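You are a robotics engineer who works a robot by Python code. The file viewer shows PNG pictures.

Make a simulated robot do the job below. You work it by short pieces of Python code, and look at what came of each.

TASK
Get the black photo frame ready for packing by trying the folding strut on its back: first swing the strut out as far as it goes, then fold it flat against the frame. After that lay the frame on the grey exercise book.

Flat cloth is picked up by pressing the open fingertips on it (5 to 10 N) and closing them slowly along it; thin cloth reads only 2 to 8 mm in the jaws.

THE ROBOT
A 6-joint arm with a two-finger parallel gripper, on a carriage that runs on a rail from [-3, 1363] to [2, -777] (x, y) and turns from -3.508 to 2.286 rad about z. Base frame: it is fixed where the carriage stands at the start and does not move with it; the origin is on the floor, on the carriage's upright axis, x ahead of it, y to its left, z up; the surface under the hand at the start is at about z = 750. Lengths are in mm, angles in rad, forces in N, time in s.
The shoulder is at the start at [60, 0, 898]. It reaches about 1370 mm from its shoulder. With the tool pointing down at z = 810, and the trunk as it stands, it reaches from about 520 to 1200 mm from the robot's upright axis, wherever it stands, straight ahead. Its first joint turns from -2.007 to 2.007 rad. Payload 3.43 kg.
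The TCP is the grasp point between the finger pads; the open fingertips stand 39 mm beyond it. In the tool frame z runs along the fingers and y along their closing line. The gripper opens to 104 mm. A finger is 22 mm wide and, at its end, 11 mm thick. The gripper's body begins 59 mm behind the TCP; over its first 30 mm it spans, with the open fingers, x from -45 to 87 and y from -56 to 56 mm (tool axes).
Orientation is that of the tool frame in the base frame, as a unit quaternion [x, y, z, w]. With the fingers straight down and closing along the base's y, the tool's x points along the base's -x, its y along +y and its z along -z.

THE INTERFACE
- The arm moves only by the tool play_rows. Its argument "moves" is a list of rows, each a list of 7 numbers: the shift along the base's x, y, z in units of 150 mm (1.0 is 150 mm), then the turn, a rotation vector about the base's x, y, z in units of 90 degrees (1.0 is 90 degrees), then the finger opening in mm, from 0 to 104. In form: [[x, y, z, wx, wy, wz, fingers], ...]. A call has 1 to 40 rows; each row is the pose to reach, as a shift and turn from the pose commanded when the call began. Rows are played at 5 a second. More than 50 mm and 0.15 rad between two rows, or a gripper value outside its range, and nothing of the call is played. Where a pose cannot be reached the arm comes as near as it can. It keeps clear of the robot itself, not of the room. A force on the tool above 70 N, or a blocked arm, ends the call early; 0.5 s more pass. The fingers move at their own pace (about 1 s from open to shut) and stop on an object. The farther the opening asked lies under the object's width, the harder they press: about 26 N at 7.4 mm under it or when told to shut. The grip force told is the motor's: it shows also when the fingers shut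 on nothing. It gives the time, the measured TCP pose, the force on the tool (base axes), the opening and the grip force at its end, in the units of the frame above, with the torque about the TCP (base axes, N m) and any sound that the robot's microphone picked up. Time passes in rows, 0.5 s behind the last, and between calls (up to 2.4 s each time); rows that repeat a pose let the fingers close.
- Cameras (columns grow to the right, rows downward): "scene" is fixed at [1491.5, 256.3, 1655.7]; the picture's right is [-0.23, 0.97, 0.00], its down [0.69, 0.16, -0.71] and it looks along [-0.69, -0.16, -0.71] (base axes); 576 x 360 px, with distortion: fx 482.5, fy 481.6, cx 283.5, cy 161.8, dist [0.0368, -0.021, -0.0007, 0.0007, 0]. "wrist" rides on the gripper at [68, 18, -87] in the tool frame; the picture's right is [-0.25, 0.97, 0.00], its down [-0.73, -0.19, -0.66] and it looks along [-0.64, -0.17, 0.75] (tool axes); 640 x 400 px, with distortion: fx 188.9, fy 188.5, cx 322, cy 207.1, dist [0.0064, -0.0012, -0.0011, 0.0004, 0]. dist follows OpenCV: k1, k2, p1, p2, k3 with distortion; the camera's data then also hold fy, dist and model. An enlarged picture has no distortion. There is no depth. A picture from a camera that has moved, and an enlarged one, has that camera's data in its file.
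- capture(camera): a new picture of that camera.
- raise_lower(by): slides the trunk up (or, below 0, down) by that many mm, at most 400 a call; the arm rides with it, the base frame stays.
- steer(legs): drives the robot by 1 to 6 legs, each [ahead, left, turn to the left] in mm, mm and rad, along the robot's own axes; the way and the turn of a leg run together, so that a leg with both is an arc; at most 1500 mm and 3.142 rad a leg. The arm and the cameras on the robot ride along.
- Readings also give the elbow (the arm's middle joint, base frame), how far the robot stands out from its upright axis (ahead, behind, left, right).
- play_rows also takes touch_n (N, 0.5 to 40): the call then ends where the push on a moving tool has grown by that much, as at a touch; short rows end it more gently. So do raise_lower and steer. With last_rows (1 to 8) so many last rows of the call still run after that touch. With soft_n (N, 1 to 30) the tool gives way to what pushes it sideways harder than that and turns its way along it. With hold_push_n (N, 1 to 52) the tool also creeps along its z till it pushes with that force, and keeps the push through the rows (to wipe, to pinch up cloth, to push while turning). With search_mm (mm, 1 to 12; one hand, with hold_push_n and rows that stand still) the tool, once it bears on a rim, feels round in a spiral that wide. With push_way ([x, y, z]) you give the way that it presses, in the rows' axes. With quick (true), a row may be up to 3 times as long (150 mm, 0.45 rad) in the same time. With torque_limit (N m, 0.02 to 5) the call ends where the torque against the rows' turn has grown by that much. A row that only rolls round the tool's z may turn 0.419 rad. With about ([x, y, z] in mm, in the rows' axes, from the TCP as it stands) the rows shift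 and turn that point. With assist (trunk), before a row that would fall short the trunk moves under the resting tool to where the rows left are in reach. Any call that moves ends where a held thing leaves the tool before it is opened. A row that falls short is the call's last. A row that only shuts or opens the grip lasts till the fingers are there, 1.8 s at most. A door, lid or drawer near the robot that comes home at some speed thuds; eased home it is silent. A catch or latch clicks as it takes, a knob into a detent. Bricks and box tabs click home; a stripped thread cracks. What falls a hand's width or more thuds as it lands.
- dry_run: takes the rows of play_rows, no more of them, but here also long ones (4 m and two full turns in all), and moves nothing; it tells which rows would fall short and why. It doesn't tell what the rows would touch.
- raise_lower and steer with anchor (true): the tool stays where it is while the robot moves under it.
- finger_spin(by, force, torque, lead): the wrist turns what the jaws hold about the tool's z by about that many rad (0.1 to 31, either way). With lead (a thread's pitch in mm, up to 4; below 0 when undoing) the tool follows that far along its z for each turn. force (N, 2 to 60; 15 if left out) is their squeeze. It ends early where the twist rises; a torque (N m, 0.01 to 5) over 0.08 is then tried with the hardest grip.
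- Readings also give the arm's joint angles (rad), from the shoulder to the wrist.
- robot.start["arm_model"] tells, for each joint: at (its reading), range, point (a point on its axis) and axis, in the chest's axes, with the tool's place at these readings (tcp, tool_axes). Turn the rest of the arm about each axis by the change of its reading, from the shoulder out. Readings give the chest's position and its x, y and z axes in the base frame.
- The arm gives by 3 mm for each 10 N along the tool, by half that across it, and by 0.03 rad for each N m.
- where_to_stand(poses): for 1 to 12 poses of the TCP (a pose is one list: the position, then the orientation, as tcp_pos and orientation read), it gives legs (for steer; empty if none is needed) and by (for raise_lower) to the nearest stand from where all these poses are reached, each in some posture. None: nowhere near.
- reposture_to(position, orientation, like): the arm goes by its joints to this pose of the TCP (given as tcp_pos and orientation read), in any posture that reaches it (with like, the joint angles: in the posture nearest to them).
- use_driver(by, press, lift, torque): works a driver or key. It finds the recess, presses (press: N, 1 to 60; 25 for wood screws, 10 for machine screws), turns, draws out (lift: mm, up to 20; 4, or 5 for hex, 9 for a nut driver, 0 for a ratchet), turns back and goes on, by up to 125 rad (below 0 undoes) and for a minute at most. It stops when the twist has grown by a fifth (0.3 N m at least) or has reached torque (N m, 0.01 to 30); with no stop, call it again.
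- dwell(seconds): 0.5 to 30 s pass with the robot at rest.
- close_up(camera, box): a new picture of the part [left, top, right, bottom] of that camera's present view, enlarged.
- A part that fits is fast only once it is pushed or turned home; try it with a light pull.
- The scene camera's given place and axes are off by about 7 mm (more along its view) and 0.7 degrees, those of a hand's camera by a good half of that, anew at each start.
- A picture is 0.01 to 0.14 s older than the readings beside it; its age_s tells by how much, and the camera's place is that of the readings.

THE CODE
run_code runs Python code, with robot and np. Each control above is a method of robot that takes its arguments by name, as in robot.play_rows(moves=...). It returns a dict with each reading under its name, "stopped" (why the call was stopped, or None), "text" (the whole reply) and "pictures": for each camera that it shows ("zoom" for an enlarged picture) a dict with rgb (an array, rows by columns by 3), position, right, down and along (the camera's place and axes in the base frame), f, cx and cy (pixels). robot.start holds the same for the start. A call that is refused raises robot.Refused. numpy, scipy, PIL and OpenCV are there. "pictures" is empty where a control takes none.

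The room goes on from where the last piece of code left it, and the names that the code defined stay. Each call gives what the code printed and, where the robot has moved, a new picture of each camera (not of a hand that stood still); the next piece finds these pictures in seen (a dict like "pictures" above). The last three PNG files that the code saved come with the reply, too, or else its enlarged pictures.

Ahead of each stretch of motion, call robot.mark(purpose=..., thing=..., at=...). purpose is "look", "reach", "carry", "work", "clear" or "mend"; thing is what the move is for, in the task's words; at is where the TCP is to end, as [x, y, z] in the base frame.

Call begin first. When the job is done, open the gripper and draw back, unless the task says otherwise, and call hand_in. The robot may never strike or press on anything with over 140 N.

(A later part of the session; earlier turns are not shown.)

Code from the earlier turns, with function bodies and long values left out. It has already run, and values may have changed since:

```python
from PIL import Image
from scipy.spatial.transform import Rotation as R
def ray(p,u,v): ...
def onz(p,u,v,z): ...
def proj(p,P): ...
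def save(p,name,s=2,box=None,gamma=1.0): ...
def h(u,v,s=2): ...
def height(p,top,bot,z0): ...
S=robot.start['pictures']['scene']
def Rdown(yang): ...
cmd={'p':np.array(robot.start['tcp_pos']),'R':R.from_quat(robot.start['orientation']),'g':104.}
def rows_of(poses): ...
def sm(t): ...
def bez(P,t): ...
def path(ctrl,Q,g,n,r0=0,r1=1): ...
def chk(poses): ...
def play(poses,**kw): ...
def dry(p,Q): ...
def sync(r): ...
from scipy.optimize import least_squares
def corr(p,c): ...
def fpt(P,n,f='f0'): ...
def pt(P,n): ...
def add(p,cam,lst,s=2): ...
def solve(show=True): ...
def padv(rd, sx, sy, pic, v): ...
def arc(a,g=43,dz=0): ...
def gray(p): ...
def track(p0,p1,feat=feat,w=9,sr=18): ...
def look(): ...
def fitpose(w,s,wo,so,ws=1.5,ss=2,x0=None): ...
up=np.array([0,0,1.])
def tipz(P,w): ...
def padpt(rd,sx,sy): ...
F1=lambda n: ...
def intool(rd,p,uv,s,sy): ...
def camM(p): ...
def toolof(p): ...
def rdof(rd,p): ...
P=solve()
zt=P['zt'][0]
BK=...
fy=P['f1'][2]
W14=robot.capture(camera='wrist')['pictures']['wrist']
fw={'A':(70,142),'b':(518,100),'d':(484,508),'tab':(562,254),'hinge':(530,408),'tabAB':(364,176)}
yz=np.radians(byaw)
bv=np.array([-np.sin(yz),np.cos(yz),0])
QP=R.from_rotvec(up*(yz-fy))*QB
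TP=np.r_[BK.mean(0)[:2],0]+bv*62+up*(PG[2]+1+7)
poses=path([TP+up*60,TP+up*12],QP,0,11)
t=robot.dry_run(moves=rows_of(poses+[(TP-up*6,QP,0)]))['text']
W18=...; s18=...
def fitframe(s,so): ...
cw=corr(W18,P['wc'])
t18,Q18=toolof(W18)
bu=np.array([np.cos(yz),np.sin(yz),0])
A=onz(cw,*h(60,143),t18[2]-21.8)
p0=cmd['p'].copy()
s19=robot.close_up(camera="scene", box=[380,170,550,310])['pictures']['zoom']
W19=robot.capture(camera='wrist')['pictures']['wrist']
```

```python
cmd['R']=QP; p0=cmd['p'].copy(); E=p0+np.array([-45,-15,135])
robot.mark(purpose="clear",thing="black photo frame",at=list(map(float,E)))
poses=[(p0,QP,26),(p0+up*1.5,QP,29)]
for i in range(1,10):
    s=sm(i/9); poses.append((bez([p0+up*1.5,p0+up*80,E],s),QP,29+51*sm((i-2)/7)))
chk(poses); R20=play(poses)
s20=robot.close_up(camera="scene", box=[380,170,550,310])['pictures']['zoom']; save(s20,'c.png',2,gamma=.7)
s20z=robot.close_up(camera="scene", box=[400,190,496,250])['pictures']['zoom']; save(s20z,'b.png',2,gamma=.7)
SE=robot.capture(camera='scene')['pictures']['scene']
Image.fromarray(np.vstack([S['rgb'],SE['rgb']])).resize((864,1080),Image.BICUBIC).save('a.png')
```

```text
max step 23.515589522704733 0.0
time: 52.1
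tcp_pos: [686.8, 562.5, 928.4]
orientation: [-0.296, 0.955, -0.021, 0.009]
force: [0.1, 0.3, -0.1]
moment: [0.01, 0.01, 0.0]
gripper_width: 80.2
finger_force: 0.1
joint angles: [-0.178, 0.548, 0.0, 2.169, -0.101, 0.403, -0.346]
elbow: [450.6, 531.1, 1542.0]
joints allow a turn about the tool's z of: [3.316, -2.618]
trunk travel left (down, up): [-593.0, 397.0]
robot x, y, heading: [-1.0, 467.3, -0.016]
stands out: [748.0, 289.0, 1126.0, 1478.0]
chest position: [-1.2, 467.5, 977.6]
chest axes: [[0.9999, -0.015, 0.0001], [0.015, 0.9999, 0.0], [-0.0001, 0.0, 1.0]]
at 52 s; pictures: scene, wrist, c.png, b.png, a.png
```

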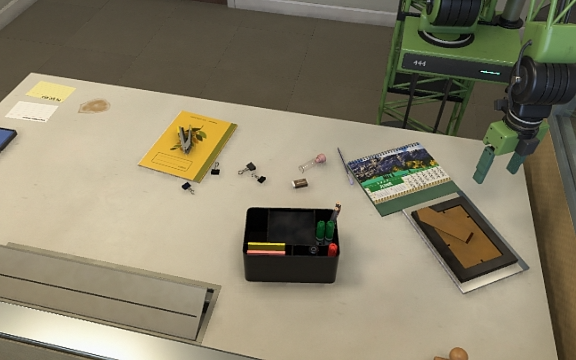

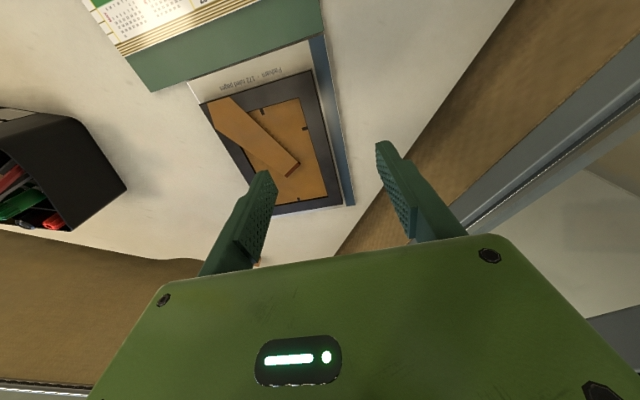

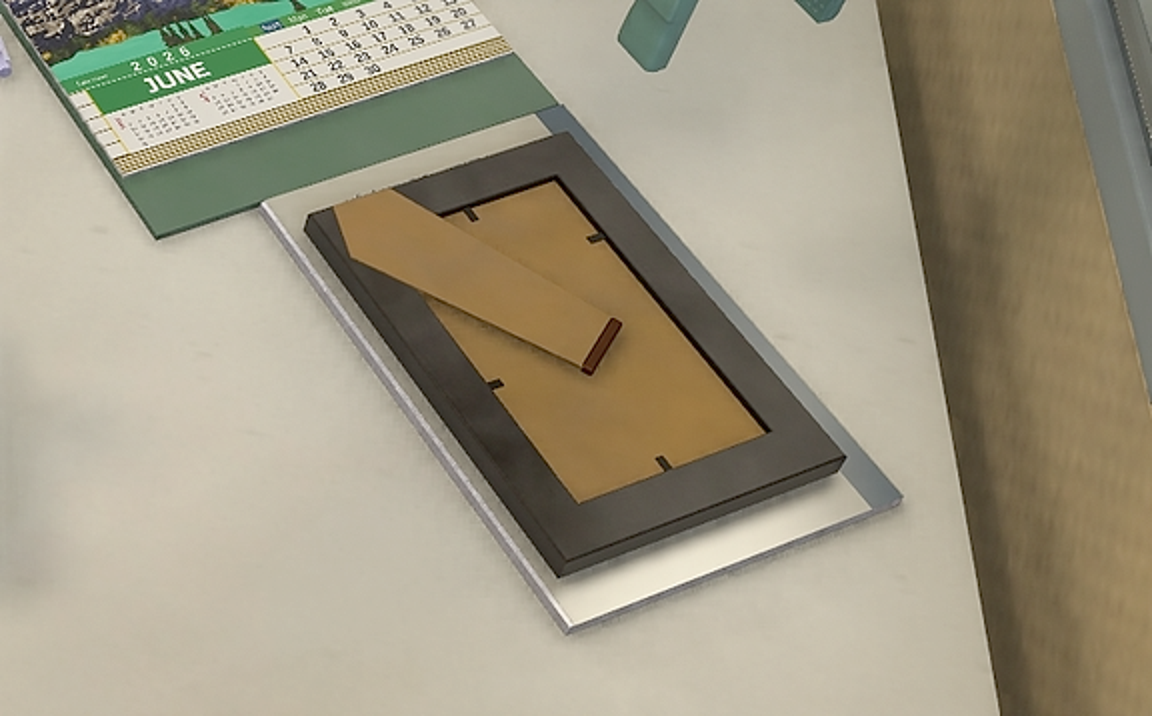

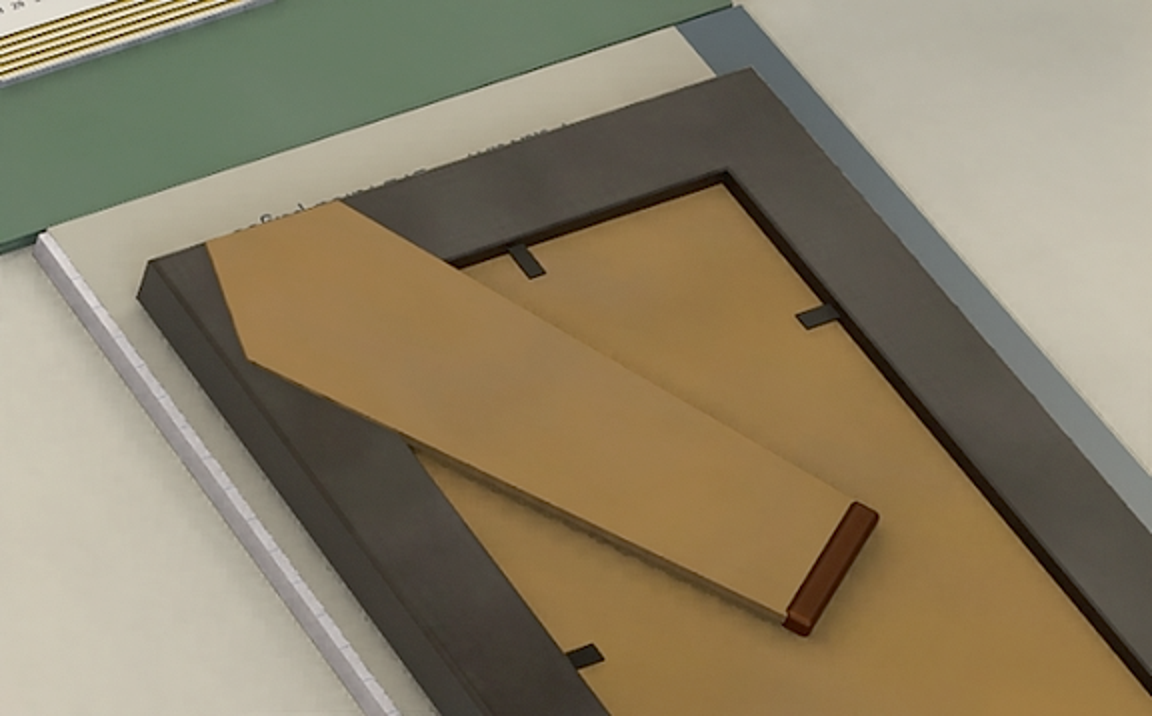

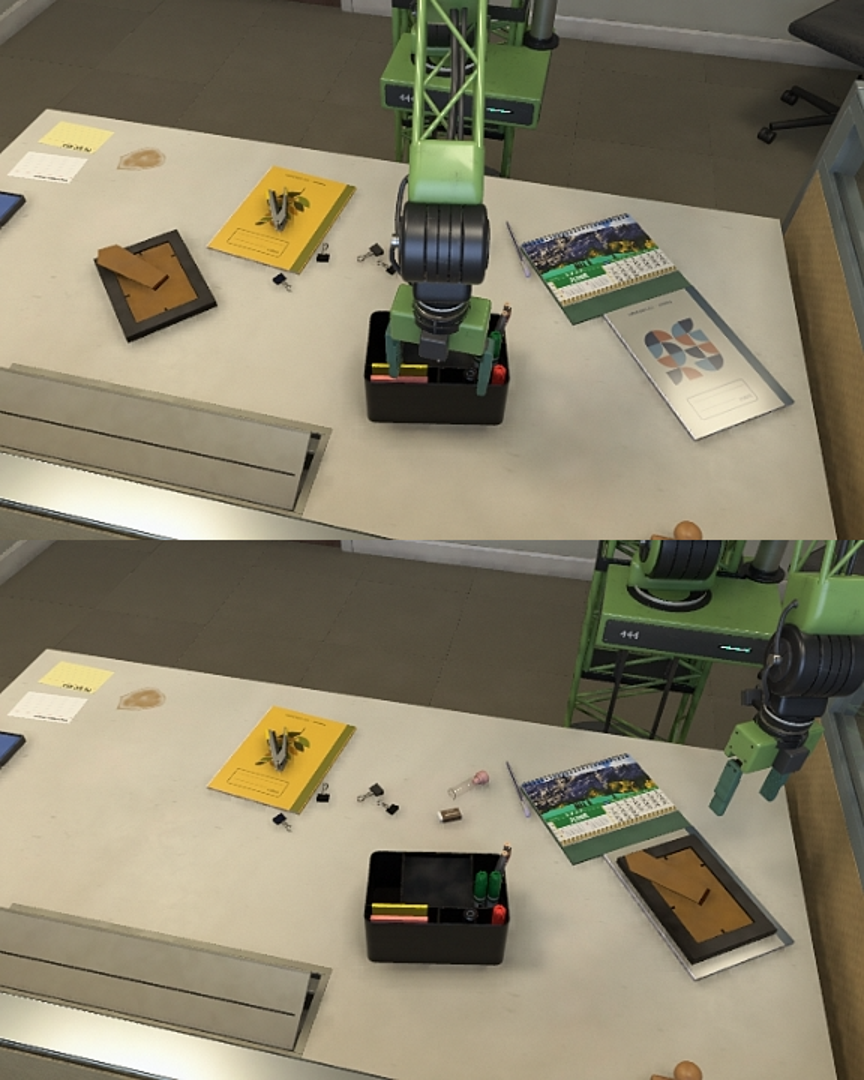

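Request:
hand_in()

```text
Handed in.
```

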